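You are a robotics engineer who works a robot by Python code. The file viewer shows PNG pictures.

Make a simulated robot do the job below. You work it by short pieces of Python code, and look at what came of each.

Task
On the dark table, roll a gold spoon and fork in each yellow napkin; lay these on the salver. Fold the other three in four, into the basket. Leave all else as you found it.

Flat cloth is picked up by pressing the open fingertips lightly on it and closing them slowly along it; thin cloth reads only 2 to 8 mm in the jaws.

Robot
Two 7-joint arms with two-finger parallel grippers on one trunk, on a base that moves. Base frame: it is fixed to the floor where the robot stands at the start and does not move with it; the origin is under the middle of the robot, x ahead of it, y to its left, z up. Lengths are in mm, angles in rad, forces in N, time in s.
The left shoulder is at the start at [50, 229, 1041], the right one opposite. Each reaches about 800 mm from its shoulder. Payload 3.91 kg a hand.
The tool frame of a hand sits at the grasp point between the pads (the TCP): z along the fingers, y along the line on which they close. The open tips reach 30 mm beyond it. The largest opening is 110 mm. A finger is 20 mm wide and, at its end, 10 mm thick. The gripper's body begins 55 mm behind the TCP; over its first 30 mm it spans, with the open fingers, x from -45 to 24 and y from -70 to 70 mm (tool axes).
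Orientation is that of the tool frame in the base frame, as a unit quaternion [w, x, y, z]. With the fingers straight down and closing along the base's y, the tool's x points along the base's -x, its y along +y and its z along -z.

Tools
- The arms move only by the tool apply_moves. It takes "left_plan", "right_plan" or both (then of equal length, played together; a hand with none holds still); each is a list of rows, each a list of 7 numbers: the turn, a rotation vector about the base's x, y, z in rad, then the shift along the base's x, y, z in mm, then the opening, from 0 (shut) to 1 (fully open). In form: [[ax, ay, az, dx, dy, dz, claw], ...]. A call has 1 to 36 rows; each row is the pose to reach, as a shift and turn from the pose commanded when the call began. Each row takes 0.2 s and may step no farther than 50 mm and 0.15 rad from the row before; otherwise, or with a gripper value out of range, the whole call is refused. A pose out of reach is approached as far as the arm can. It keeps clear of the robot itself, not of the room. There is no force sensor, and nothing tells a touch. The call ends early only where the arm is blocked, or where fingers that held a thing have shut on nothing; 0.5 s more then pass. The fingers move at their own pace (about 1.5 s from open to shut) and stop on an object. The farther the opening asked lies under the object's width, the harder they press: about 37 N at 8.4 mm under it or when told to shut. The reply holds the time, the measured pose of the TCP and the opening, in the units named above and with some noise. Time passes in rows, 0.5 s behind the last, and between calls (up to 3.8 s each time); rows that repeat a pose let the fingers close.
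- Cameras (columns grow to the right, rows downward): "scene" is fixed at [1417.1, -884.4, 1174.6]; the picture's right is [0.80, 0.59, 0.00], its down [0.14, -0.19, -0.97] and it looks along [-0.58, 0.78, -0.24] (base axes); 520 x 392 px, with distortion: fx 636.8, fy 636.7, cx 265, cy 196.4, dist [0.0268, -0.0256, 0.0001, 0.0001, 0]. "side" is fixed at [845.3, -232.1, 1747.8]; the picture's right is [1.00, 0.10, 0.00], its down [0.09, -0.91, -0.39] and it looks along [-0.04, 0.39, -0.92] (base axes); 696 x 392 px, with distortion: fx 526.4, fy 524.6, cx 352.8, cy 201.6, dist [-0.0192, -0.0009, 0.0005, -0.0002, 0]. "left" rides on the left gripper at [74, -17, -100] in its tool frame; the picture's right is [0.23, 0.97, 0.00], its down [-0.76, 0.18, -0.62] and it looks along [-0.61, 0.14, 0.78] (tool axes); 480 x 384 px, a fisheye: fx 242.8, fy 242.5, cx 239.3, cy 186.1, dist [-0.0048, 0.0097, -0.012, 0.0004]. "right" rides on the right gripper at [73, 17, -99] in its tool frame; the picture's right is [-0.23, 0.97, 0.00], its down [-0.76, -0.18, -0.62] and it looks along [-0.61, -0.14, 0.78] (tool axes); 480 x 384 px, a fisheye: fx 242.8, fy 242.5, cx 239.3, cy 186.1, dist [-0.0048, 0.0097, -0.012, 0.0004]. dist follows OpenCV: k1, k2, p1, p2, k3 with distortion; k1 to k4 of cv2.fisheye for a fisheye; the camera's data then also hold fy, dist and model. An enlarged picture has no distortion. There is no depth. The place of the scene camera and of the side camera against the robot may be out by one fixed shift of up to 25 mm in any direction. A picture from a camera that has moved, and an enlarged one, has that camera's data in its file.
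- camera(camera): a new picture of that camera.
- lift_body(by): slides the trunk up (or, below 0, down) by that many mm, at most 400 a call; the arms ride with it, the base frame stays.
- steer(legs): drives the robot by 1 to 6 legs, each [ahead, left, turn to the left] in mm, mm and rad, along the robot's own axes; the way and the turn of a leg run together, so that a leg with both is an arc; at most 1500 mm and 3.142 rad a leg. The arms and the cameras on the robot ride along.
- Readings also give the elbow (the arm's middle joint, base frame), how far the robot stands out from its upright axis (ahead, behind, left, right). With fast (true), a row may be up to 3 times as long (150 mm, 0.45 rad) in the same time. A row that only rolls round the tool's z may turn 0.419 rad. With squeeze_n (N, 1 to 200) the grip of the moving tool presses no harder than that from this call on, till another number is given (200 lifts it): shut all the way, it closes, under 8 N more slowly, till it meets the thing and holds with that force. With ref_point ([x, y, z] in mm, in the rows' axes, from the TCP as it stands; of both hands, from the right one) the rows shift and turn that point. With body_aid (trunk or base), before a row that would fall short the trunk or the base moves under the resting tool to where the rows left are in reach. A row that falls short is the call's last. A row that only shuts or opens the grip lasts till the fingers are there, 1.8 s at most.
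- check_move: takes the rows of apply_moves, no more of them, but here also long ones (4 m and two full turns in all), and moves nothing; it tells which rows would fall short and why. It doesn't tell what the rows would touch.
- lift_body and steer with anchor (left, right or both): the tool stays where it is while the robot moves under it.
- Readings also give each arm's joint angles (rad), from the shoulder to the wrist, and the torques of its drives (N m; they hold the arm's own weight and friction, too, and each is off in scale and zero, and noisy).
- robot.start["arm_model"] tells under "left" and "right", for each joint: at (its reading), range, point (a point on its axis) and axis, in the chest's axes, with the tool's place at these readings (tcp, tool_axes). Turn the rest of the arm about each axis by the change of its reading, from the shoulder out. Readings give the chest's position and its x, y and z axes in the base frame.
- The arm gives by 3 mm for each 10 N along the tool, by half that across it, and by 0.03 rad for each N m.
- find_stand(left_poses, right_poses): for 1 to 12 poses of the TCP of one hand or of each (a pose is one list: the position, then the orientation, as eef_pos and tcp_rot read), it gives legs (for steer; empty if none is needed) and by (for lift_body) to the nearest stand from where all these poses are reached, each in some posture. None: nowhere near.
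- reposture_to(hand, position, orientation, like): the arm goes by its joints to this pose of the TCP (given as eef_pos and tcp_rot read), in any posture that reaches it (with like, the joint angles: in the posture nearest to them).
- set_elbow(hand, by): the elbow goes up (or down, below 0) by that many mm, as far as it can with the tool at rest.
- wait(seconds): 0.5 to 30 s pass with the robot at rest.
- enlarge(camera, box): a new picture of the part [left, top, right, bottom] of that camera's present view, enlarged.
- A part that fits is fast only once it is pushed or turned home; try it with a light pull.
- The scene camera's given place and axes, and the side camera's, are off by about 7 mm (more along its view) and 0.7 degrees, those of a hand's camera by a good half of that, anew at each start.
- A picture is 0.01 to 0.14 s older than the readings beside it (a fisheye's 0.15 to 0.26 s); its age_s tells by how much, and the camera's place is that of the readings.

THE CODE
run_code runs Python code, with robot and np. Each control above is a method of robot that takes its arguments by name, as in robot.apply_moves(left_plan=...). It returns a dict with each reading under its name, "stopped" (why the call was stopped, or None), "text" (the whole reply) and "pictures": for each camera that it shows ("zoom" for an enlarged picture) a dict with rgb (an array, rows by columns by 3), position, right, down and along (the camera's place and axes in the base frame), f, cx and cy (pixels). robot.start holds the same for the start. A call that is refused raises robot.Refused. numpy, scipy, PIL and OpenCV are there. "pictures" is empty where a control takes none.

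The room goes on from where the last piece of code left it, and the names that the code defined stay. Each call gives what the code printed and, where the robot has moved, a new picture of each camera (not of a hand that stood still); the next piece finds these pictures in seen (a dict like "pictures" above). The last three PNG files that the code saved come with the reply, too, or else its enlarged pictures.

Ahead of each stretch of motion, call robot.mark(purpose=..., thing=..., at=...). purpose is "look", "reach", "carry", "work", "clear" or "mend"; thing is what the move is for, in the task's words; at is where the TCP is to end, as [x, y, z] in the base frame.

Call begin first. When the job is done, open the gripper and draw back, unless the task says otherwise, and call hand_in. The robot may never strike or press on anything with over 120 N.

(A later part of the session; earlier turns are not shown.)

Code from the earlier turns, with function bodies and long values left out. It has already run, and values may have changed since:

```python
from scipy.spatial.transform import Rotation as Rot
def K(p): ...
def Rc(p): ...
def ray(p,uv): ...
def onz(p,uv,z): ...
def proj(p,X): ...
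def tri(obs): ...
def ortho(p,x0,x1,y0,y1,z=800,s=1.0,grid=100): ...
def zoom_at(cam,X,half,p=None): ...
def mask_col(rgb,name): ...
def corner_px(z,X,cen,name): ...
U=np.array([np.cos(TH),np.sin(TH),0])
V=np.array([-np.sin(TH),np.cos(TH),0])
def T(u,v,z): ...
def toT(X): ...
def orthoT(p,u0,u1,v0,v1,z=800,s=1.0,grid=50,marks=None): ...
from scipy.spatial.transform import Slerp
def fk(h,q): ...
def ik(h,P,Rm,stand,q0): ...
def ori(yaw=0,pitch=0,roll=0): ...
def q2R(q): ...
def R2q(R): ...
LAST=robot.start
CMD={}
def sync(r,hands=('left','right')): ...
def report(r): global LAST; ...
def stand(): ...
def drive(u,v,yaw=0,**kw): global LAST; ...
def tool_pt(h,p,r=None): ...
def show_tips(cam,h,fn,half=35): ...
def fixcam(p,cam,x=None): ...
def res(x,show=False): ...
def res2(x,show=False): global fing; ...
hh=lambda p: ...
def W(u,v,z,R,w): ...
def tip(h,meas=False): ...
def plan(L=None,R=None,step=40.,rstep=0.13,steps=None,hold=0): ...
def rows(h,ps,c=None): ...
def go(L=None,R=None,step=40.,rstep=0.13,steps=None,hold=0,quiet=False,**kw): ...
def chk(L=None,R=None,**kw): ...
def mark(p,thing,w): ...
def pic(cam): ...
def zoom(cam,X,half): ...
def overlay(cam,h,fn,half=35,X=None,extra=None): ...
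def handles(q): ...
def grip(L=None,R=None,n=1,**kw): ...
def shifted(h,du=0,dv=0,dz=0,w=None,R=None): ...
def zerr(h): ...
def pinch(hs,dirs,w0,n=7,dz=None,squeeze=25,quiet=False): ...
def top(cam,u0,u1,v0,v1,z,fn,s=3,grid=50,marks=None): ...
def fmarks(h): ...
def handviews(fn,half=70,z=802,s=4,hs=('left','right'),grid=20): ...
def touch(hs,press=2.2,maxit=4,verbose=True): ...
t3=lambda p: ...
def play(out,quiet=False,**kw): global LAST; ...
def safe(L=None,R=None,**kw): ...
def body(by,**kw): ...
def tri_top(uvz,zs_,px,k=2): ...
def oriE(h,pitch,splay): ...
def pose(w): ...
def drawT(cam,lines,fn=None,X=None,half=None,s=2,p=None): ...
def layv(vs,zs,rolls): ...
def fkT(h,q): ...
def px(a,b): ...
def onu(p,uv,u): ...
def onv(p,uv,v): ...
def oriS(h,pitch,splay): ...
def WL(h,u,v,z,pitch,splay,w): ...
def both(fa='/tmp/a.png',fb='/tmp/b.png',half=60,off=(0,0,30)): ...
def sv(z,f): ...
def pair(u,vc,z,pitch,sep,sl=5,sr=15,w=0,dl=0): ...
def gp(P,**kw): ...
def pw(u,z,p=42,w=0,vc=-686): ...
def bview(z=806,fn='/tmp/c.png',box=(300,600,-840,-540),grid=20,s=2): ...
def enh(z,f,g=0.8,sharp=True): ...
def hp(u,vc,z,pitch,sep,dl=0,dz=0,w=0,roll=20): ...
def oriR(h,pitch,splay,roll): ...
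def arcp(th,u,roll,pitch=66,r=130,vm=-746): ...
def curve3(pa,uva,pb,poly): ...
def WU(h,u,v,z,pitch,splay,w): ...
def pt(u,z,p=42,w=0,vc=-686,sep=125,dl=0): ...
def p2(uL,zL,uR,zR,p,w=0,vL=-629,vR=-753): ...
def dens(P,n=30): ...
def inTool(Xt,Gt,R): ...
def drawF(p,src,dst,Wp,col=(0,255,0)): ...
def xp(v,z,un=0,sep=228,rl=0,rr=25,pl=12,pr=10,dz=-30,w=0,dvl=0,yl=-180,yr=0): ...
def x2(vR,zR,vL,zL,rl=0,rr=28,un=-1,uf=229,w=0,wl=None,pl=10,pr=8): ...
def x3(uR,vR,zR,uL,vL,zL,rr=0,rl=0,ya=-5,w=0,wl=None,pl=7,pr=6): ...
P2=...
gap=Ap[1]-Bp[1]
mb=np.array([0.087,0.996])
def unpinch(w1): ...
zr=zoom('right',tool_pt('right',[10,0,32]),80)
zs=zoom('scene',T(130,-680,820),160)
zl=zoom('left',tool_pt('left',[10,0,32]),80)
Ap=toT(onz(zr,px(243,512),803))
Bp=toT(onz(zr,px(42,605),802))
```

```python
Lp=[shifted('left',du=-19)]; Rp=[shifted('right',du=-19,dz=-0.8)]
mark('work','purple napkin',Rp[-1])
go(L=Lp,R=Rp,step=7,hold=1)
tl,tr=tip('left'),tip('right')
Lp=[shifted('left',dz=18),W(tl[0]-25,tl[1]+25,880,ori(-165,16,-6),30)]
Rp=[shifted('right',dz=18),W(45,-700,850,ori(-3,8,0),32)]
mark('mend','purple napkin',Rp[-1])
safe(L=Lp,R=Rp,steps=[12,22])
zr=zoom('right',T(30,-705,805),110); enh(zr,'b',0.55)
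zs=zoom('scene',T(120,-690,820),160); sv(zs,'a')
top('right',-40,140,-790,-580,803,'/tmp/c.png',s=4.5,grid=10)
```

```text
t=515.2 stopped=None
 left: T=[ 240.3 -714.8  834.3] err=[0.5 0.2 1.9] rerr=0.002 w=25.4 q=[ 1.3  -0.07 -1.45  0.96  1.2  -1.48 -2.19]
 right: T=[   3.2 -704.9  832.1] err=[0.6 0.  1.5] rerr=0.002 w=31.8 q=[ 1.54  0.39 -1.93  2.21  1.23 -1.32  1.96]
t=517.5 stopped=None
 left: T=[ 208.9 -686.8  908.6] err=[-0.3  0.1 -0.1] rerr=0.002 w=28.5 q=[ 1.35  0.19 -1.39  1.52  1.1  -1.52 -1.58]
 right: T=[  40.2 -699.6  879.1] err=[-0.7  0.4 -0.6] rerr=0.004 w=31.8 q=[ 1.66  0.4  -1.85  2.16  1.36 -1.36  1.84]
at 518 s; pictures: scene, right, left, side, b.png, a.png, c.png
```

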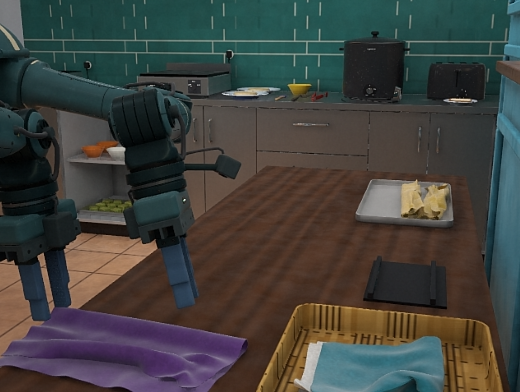

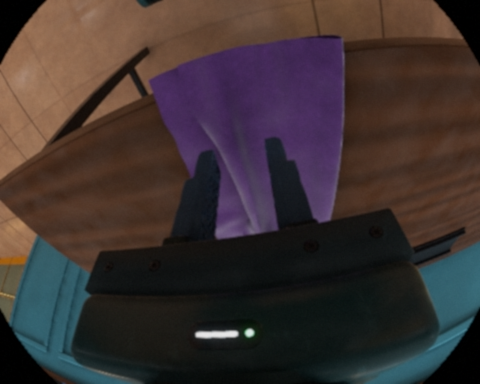

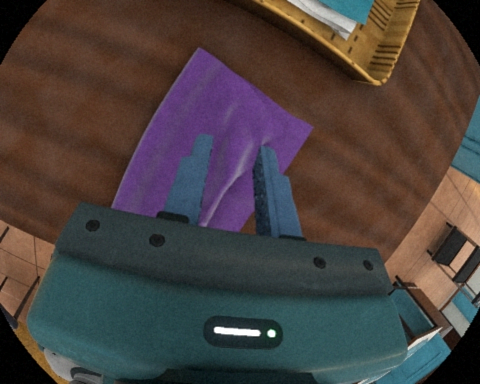

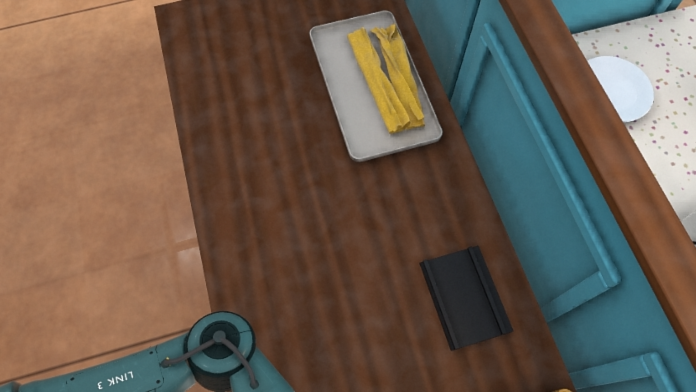

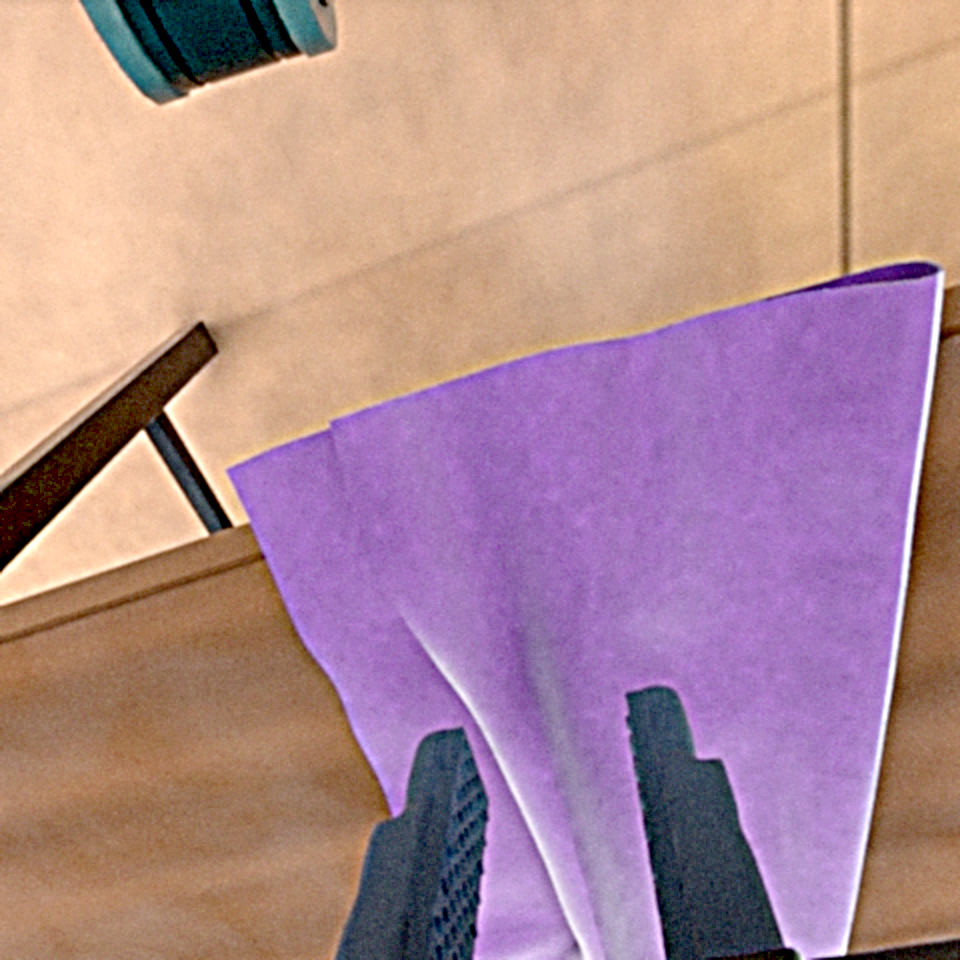

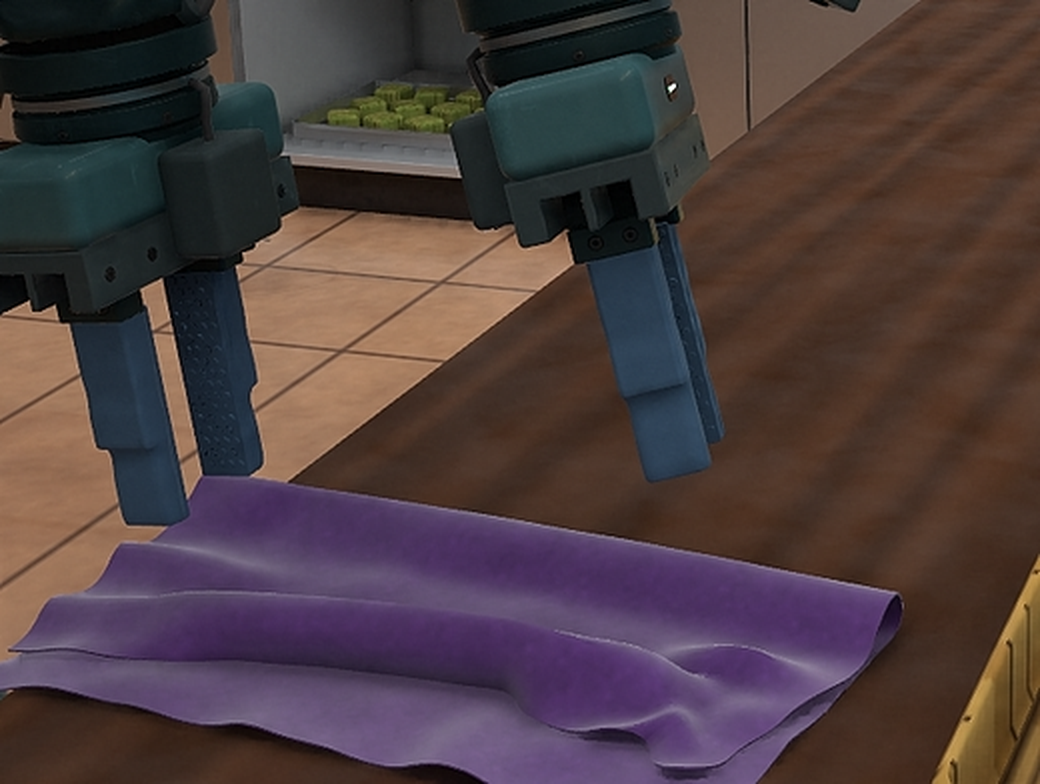

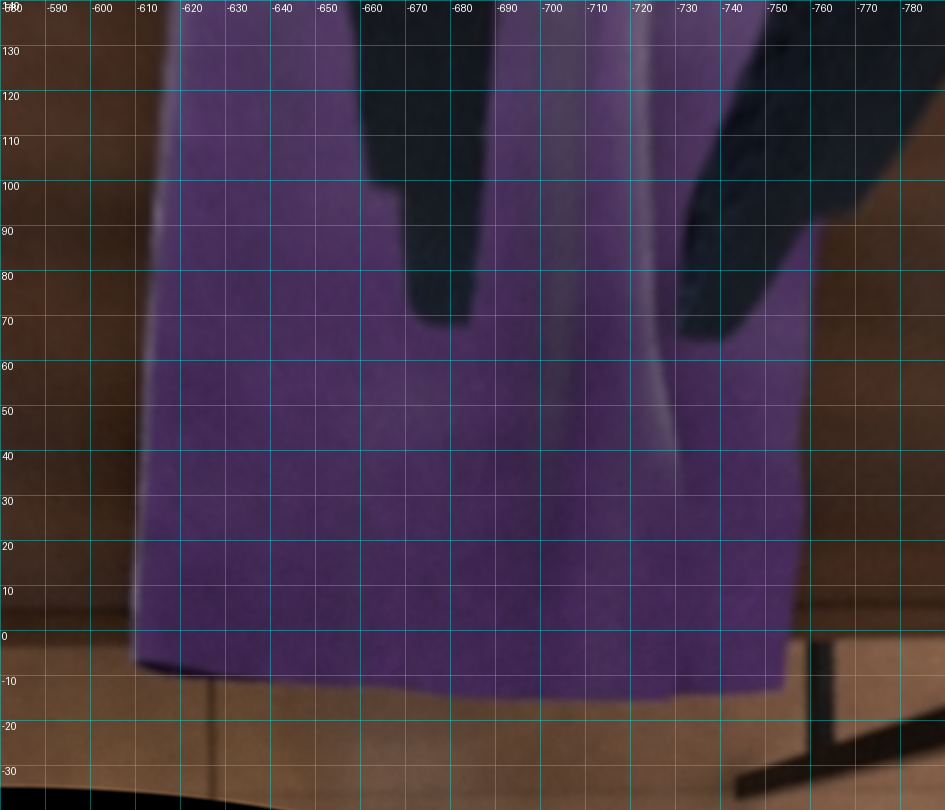

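```python
for uv in [(50,598),(130,595),(200,591),(260,592),(400,605),(550,630)]: print(uv,onv(zs,px(*uv),-701).round(1))
for uv in [(12,650),(100,652),(170,660),(260,665),(400,673),(510,690)]: print('hem',uv,toT(onz(zs,px(*uv),803)).round(1))
print('B',toT(onz(zs,px(5,688),801)).round(1), 'ridge2',onv(zs,px(125,545),-660).round(1))
zs1=zoom('scene',T(40,-705,808),40); enh(zs1,'a',0.55)
```

```text
(50, 598) [ -23.9 -701.   801.1]
(130, 595) [   9.2 -701.   806.6]
(200, 591) [  37.7 -701.   811.9]
(260, 592) [  61.4 -701.   814.6]
(400, 605) [ 115.2 -701.   816.8]
(550, 630) [ 170.6 -701.   815. ]
hem (12, 650) [ -10.  -740.6  803. ]
hem (100, 652) [  19.7 -734.   803. ]
hem (170, 660) [  45.8 -732.8  803. ]
hem (260, 665) [  76.9 -728.   803. ]
hem (400, 673) [ 124.8 -720.7  803. ]
hem (510, 690) [ 165.2 -721.5  803. ]
B [   1.7 -760.3  801. ] ridge2 [ -21. -660.  803.]
at 518 s; pictures: a.png
```

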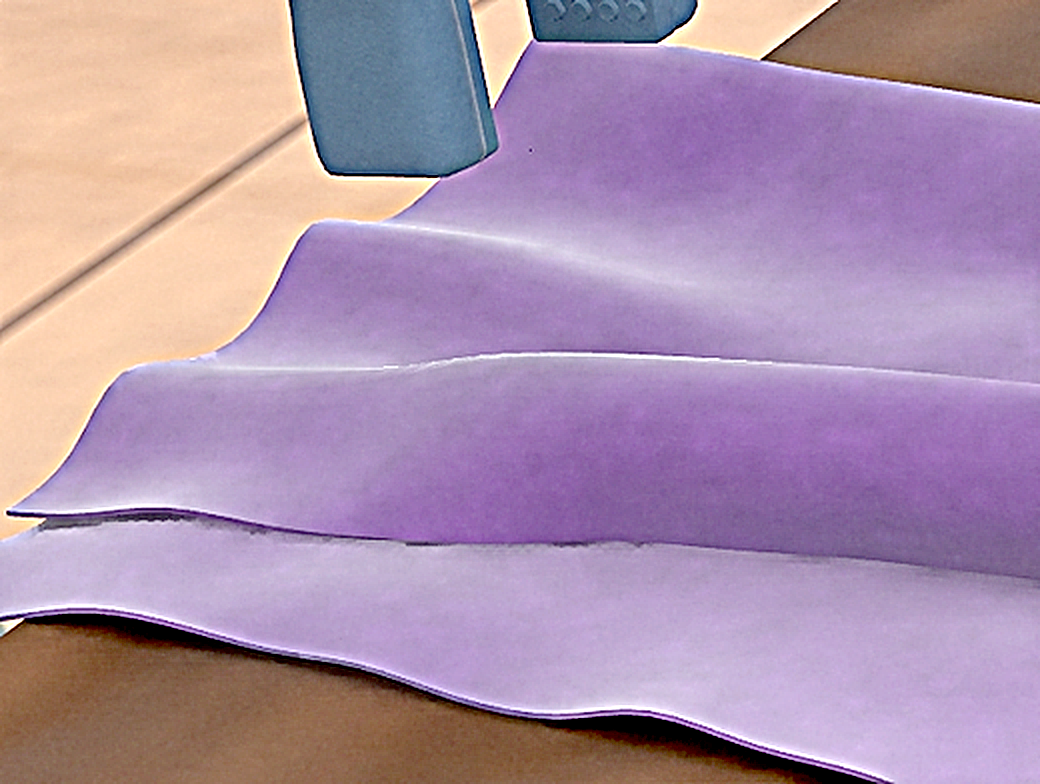

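```python
Rq=ori(-2,4,0)
Rp=[W(54,-707,825,Rq,33),W(55,-708,805.5,Rq,33)]
mark('mend','purple napkin',Rp[-1])
safe(R=Rp,steps=[20,10],quiet=True)
print(zerr('right'))
pinch(['right'],{'right':(0,-1)},33,n=6)
zr=zoom('right',T(25,-715,805),110); enh(zr,'b',0.55)
zs=zoom('scene',T(60,-705,810),70); enh(zs,'a',0.55)
top('right',-40,140,-790,-580,802,'/tmp/c.png',s=4.5,grid=10)
```

```text
-0.7269215077947138
t=520.9 stopped=None
 left: T=[ 208.9 -686.8  908.6] err=[-0.3  0.1 -0.1] rerr=0.002 w=28.5 q=[ 1.34  0.19 -1.39  1.52  1.1  -1.52 -1.58]
 right: T=[  52.1 -722.8  834.4] err=[-0.8 -0.3 -1. ] rerr=0.002 w=1.9 q=[ 1.57  0.47 -1.92  2.09  1.31 -1.27  1.7 ]
at 521 s; pictures: scene, right, side, b.png, a.png, c.png
```

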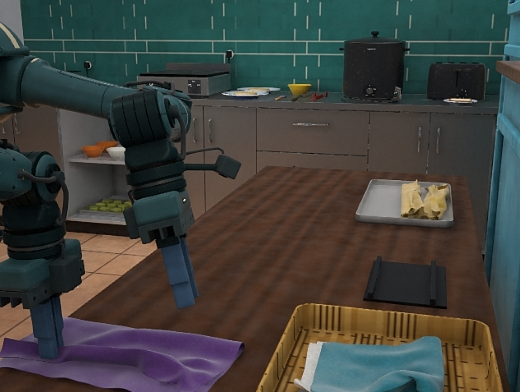

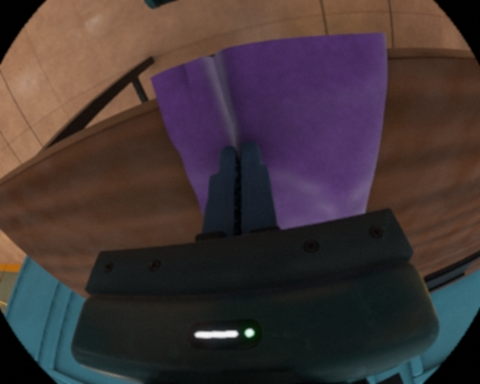

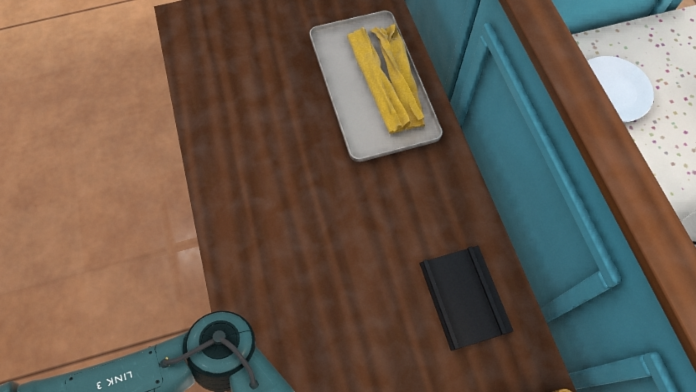

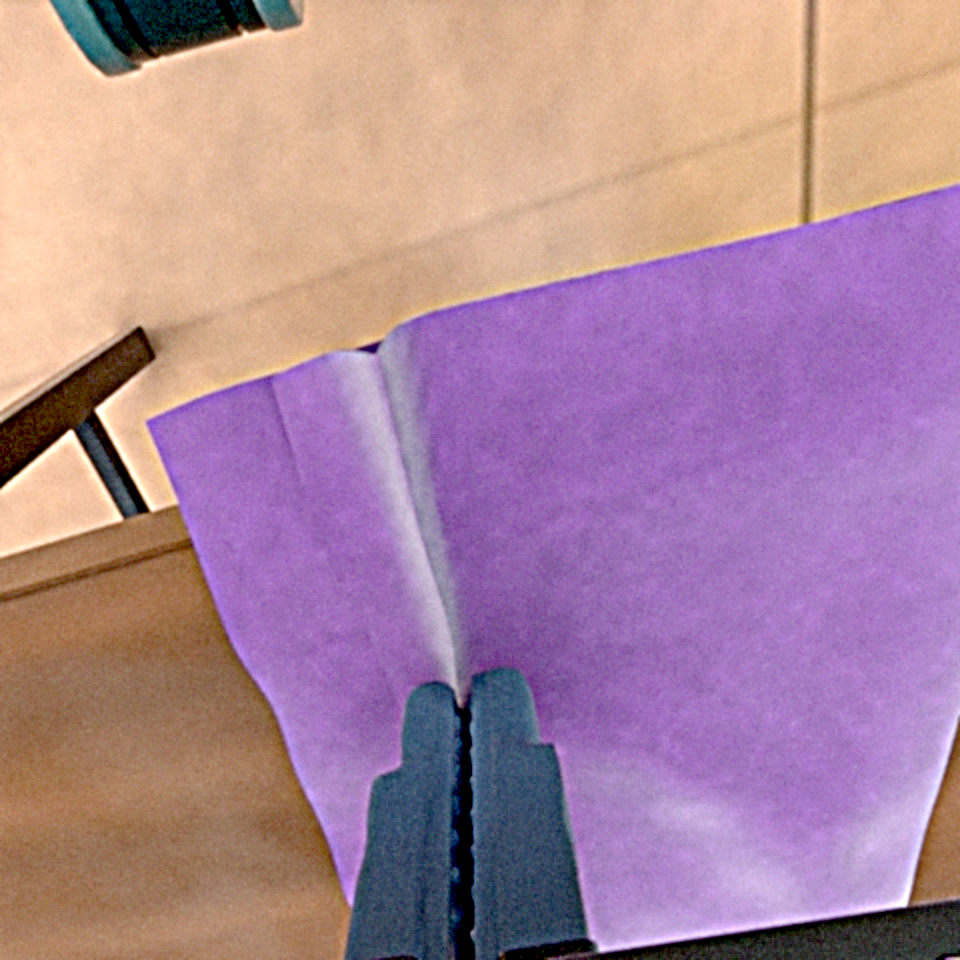

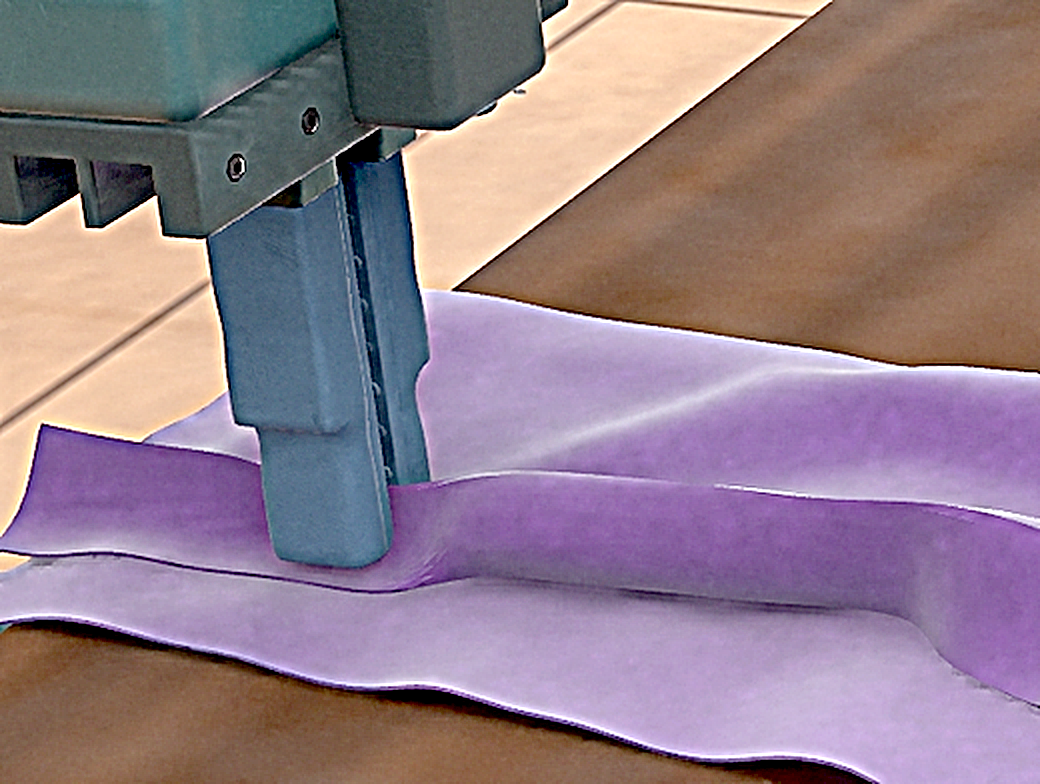

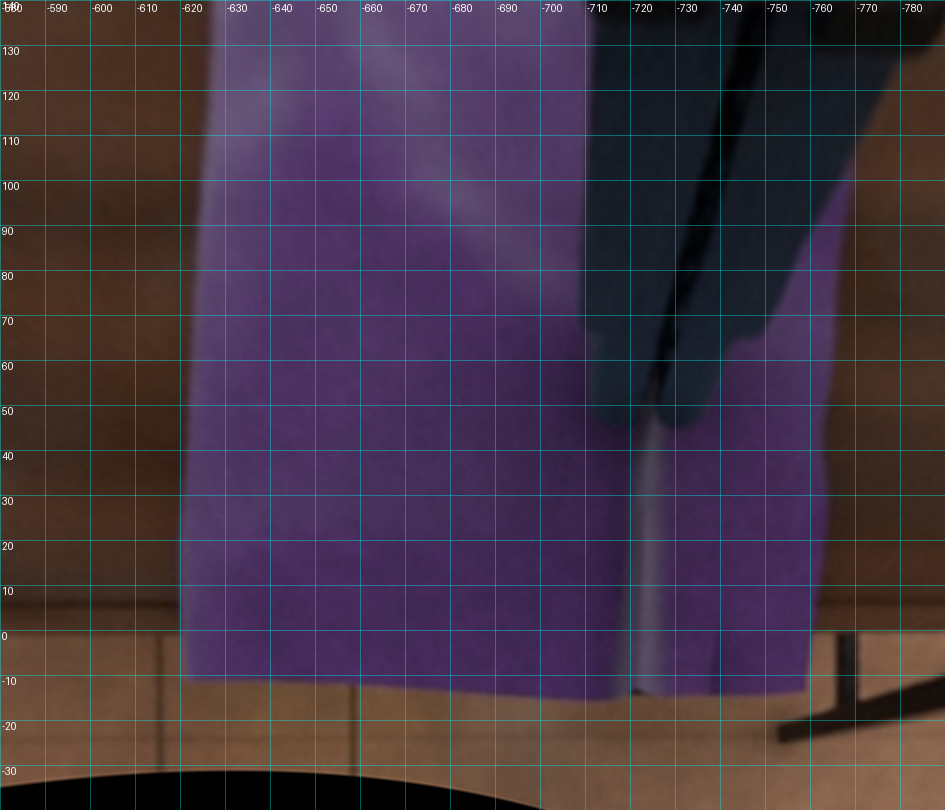

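```python
t0=tip('right')
Rp=[W(t0[0],t0[1]-4,807,Rq,0),W(t0[0],t0[1]-9,807,Rq,10),W(t0[0],t0[1]-15,806.5,Rq,22),W(t0[0],t0[1]-19,806.5,Rq,30),W(t0[0],t0[1]-19,825,Rq,30),W(t0[0]-12,t0[1]-15,856,Rq,32)]
mark('mend','purple napkin',Rp[3])
go(R=Rp,steps=[4,6,6,6,12,20])
zr=zoom('right',T(25,-715,805),100); enh(zr,'b',0.55)
zs=zoom('scene',T(120,-690,820),160); sv(zs,'a')
top('right',-40,140,-790,-580,802,'/tmp/c.png',s=4.5,grid=10)
```

```text
t=523.5 stopped=None
 left: T=[ 209.  -687.   908.6] err=[-0.2 -0.  -0.1] rerr=0.002 w=28.5 q=[ 1.34  0.19 -1.39  1.52  1.1  -1.52 -1.58]
 right: T=[  39.5 -737.6  885.2] err=[-1.4 -0.1 -0.7] rerr=0.003 w=33.0 q=[ 1.66  0.55 -1.85  2.2   1.42 -1.35  1.7 ]
at 524 s; pictures: scene, right, side, b.png, a.png, c.png
```

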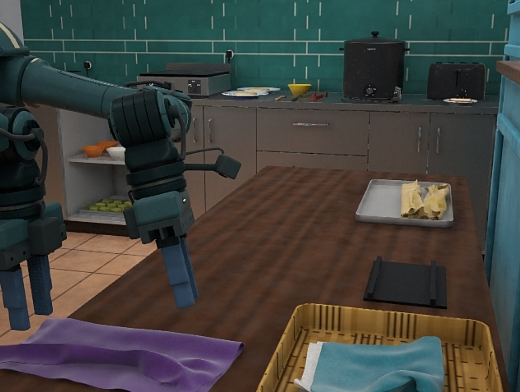

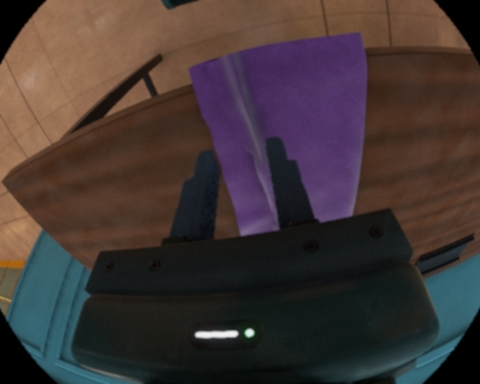

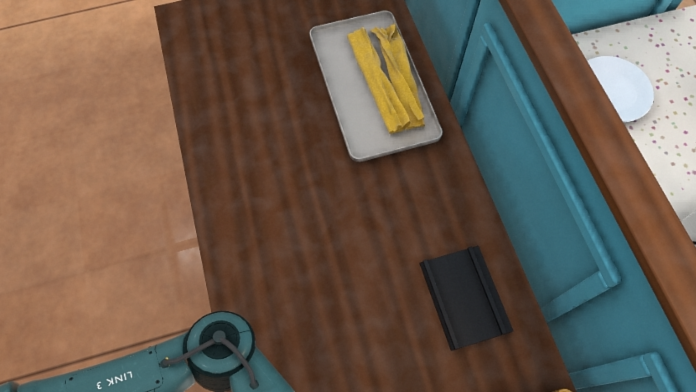

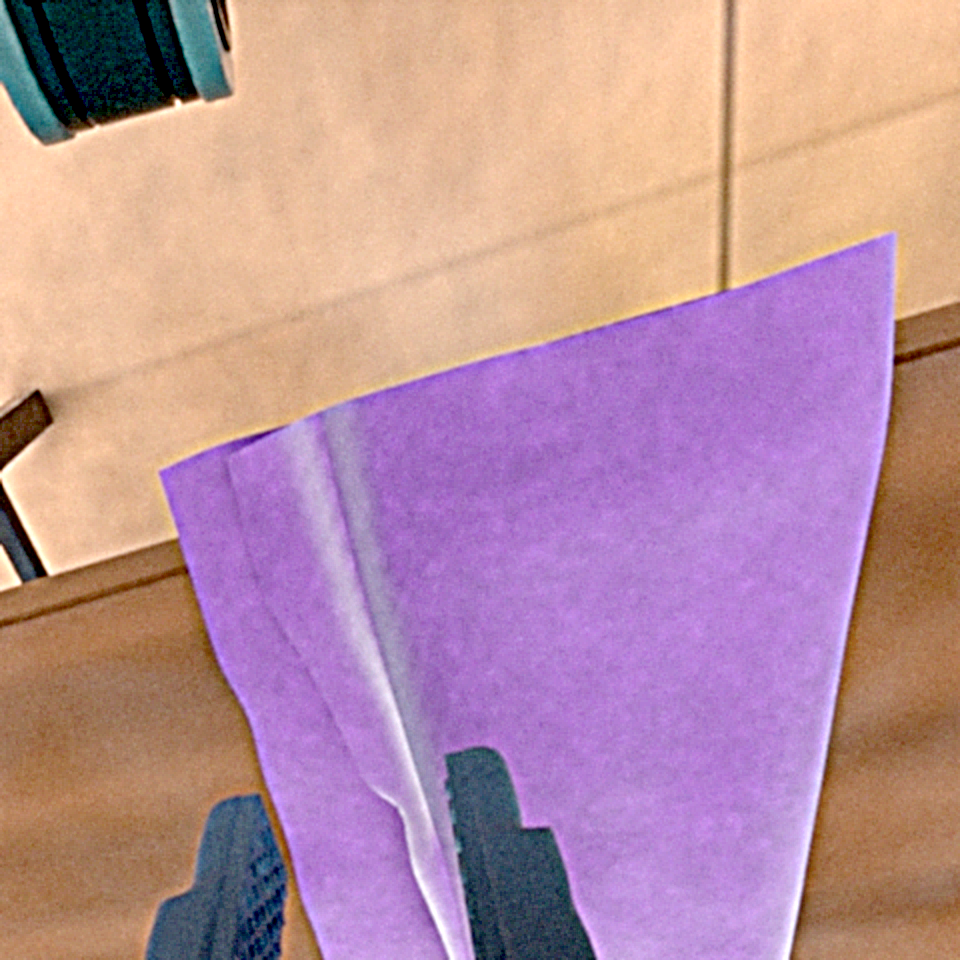

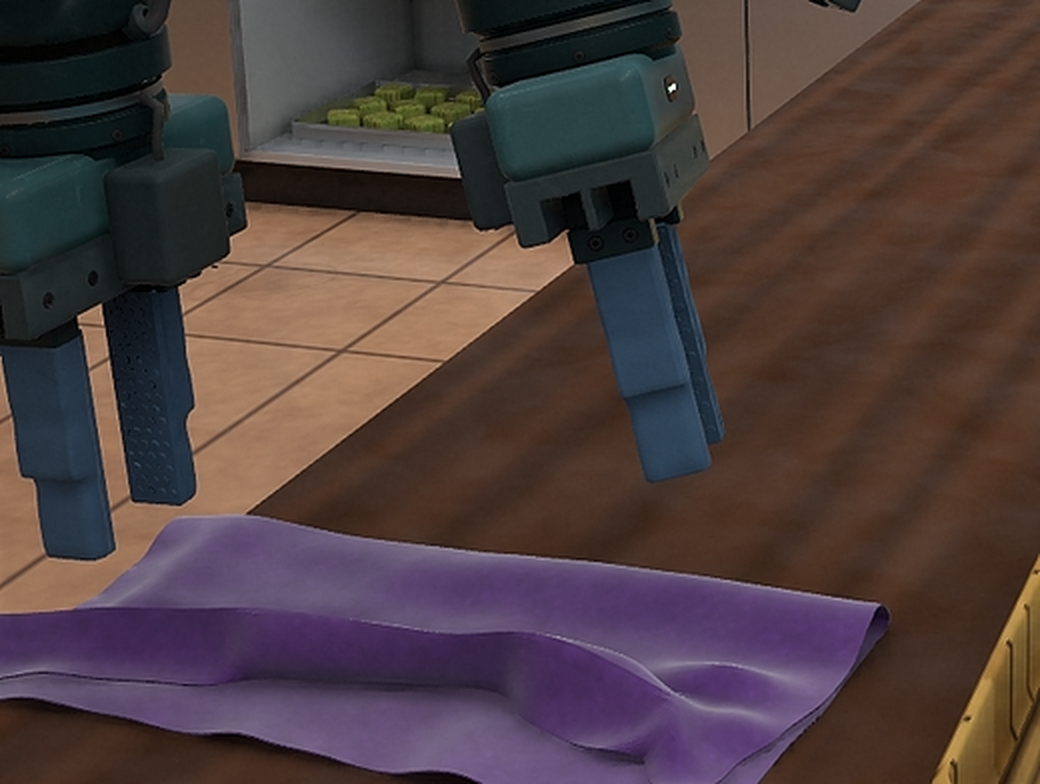

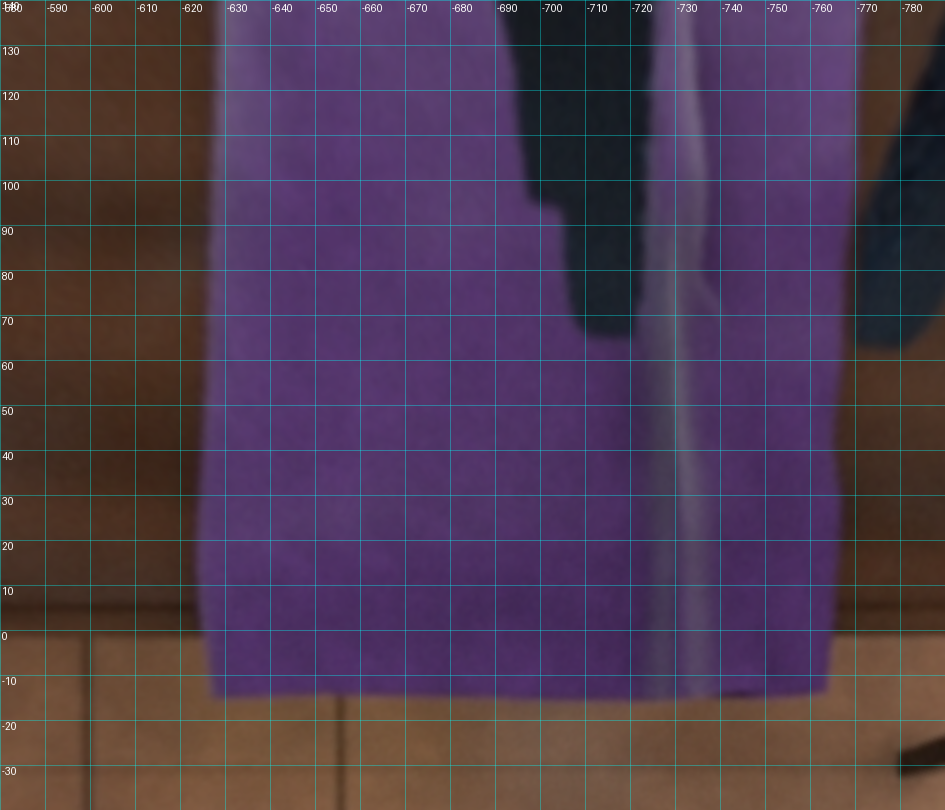

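```python
Lw=WL('left',-30,-638,782,72,12,44); Rw=WL('right',-30,-734,782,72,20,44)
mark('reach','purple napkin',Rw)
drive(-465,-686); sync(LAST)
print(tip('left'),tip('right'))
sl=Slerp([0,1],Rot.concatenate([CMD['left'][1],Lw[1]])); sr=Slerp([0,1],Rot.concatenate([CMD['right'][1],Rw[1]]))
Lp=[W(-5,-670,872,sl(0.5),38),W(-36,-640,835,sl(0.88),44),Lw]
Rp=[W(-90,-765,850,sr(0.5),38),W(-48,-742,820,sr(0.88),44),Rw]
safe(L=Lp,R=Rp)
zl=zoom('left',T(-5,-640,800),80); enh(zl,'a',0.55)
zr=zoom('right',T(-5,-740,800),80); enh(zr,'b',0.55)
```

```text
t=525.2 stopped=None
 left: T=[  39.5 -716.   909.1] err=[0. 0. 0.] rerr=0.000 w=28.5 q=[ 1.34  0.19 -1.39  1.52  1.1  -1.52 -1.58]
 right: T=[-129.3 -767.5  885.4] err=[0. 0. 0.] rerr=0.000 w=33.0 q=[ 1.66  0.55 -1.85  2.2   1.42 -1.35  1.7 ]
stand (array([-461.16, -685.87]), np.float64(0.3234977604945966))
[  47.78 -718.91  880.42] [-127.2  -767.5   855.47]
t=529.7 stopped=None
 left: T=[ -51.1 -631.5  811.7] err=[ 0.   0.2 -0.3] rerr=0.004 w=43.5 q=[ 0.51  0.6  -1.44  2.07 -0.68 -1.2  -0.02]
 right: T=[ -49.3 -743.8  812.4] err=[0.7 0.5 0.8] rerr=0.004 w=42.9 q=[ 1.49  0.28 -2.56  2.09 -0.38 -1.53  0.9 ]
at 530 s; pictures: scene, right, left, side, a.png, b.png
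```

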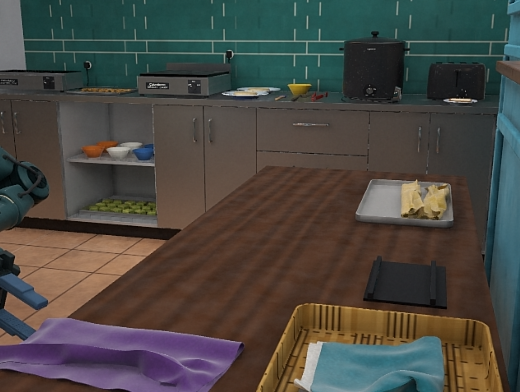

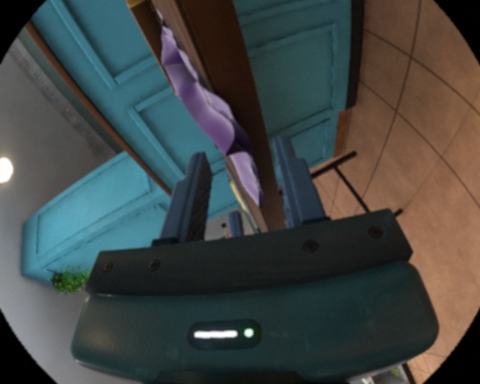

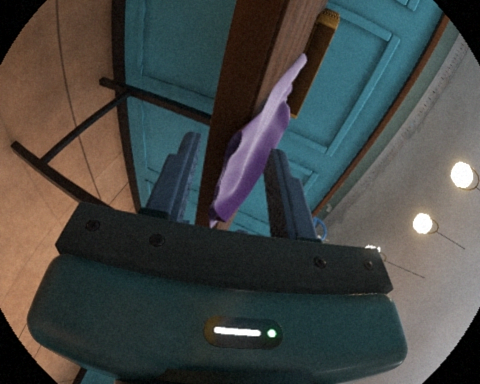

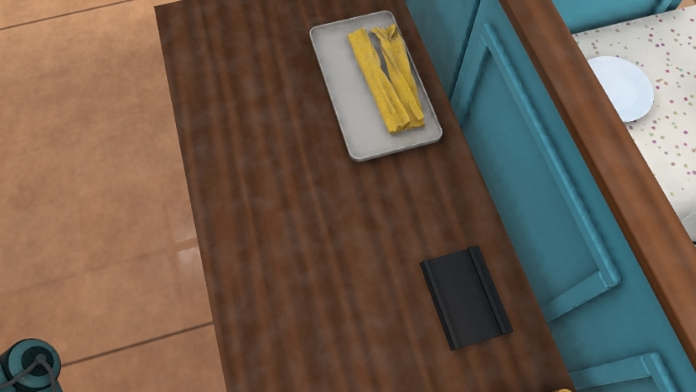

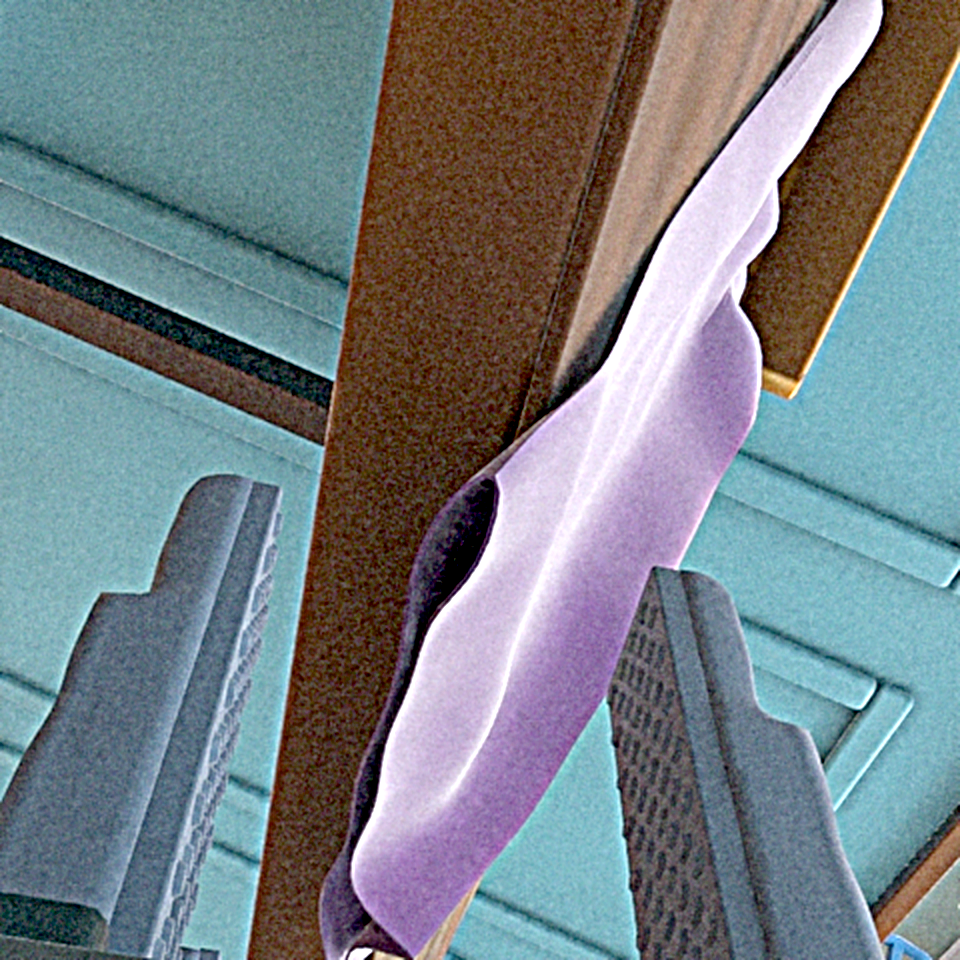

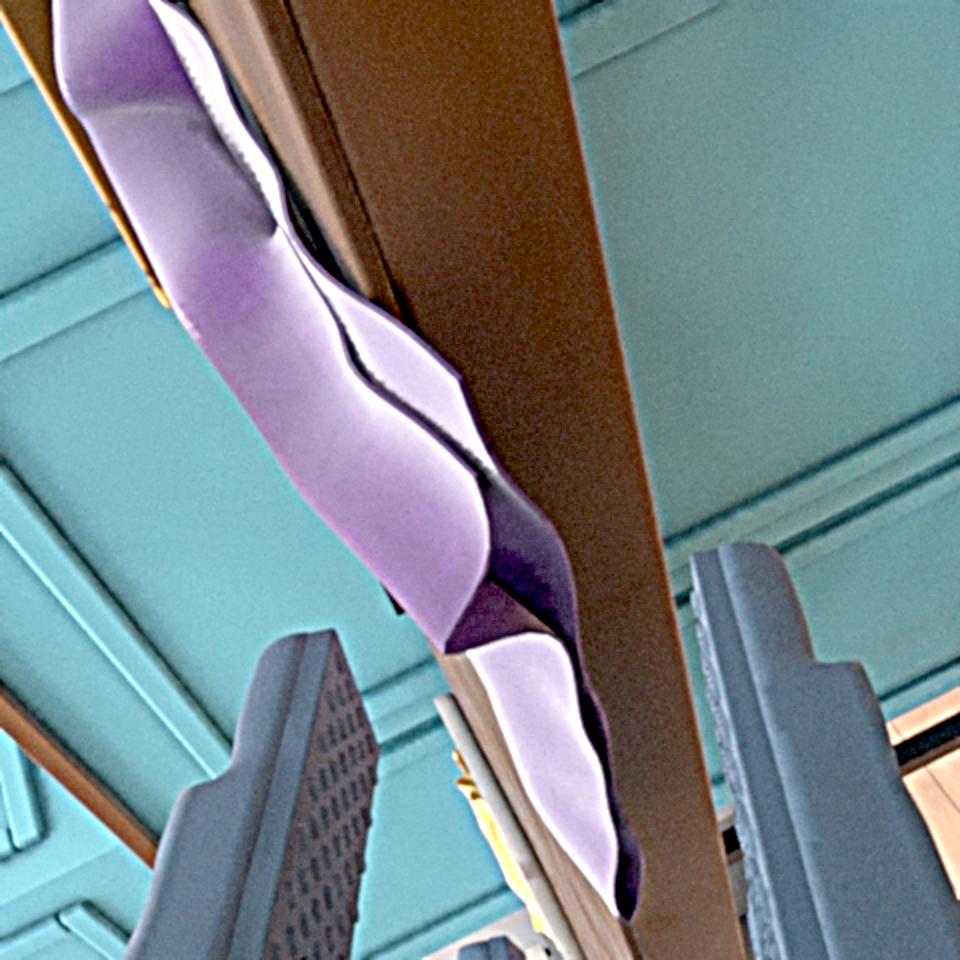

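```python
for n,uv in [('B',(460,378)),('A',(478,475)),('footA',(488,550)),('crest',(447,652)),('foot2',(560,640)),('lowhem',(565,560)),('M',(625,920))]:
    print(n,[onu(zr,px(*uv),u).round(1) for u in (-11,-14,-17)])
for n,uv in [('M',(490,475)),('low',(415,570)),('crest',(412,955))]:
    print('L',n,[onu(zl,px(*uv),u).round(1) for u in (-11,-14,-17)])
X,e=tri([(zl,px(490,475)),(zr,px(625,920))]); print('M',toT(X).round(1),e)
X,e=tri([(zl,px(412,957)),(zr,px(447,652))]); print('crest',toT(X).round(1),e)
print(toT(np.array(LAST['right_elbow'])),toT(np.array(LAST['left_elbow'])))
```

```text
B [array([ -11. , -769.1,  798.7]), array([ -14. , -771.5,  799.2]), array([ -17. , -774. ,  799.8])]
A [array([ -11. , -755.3,  800.1]), array([ -14. , -758.2,  800.6]), array([ -17. , -761. ,  801.1])]
footA [array([ -11. , -743.3,  801.9]), array([ -14. , -746.4,  802.3]), array([ -17. , -749.6,  802.7])]
crest [array([ -11. , -728.9,  811.7]), array([ -14. , -732.4,  811.8]), array([ -17., -736.,  812.])]
foot2 [array([ -11. , -720.8,  796.3]), array([ -14. , -724.6,  796.9]), array([ -17. , -728.3,  797.4])]
lowhem [array([ -11. , -735.5,  792.6]), array([ -14. , -738.8,  793.3]), array([ -17. , -742.2,  794. ])]
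M [array([ -11. , -630.7,  799.7]), array([ -14. , -636.9,  800.2]), array([ -17. , -643. ,  800.6])]
L M [array([ -11. , -627.2,  800.4]), array([ -14. , -625. ,  800.9]), array([ -17. , -622.7,  801.5])]
L low [array([ -11. , -646.7,  794. ]), array([ -14. , -644. ,  794.7]), array([ -17. , -641.2,  795.5])]
L crest [array([ -11. , -736. ,  811.1]), array([ -14. , -731.2,  811.4]), array([ -17. , -726.3,  811.7])]
M [  -9.8 -628.2  799.8] [0.32 0.32]
crest [ -13.8 -732.2  811.7] [0.15 0.15]
[-114.12 -988.43 1085.  ] [-283.24 -296.43  895.  ]
at 530 s; pictures: none, as the robot has not moved
```

```python
vl=-638
Lp=[WL('left',-6,vl,784,72,10,40),WL('left',-2,vl,786,72,10,34),WL('left',-1,vl,791,72,10,25),WL('left',-1,vl,797,72,10,14),WL('left',-1,vl,802.5,72,10,0)]
Rp=[WU('right',7,-733,822,72,14,38),WU('right',6.5,-735,812,72,13,28),WU('right',5,-741,807,72,13,21),WU('right',2.5,-746,804.5,72,13,13),WU('right',-1,-748,803,72,13,0)]
mark('reach','purple napkin',Rp[-1])
safe(L=Lp,R=Rp,steps=[14,7,5,5,6],hold=2,squeeze_n=30)
zl=zoom('left',tool_pt('left',[5,0,28]),45); enh(zl,'a',0.55)
zr=zoom('right',tool_pt('right',[12,0,28]),55); enh(zr,'b',0.55)
zs=zoom('scene',T(60,-690,810),90); sv(zs,'c')
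```

```text
t=532.2 stopped=None
 left: T=[ -28.9 -633.2  814.3] err=[ 0.2 -0.4  2.7] rerr=0.010 w=2.1 q=[ 0.54  0.57 -1.42  2.02 -0.64 -1.21 -0.03]
 right: T=[ -28.8 -753.7  812.3] err=[-0.   1.   0.3] rerr=0.002 w=2.2 q=[ 1.26  0.49 -2.22  2.05 -0.41 -1.46  0.57]
at 532 s; pictures: scene, right, left, side, a.png, b.png, c.png
```

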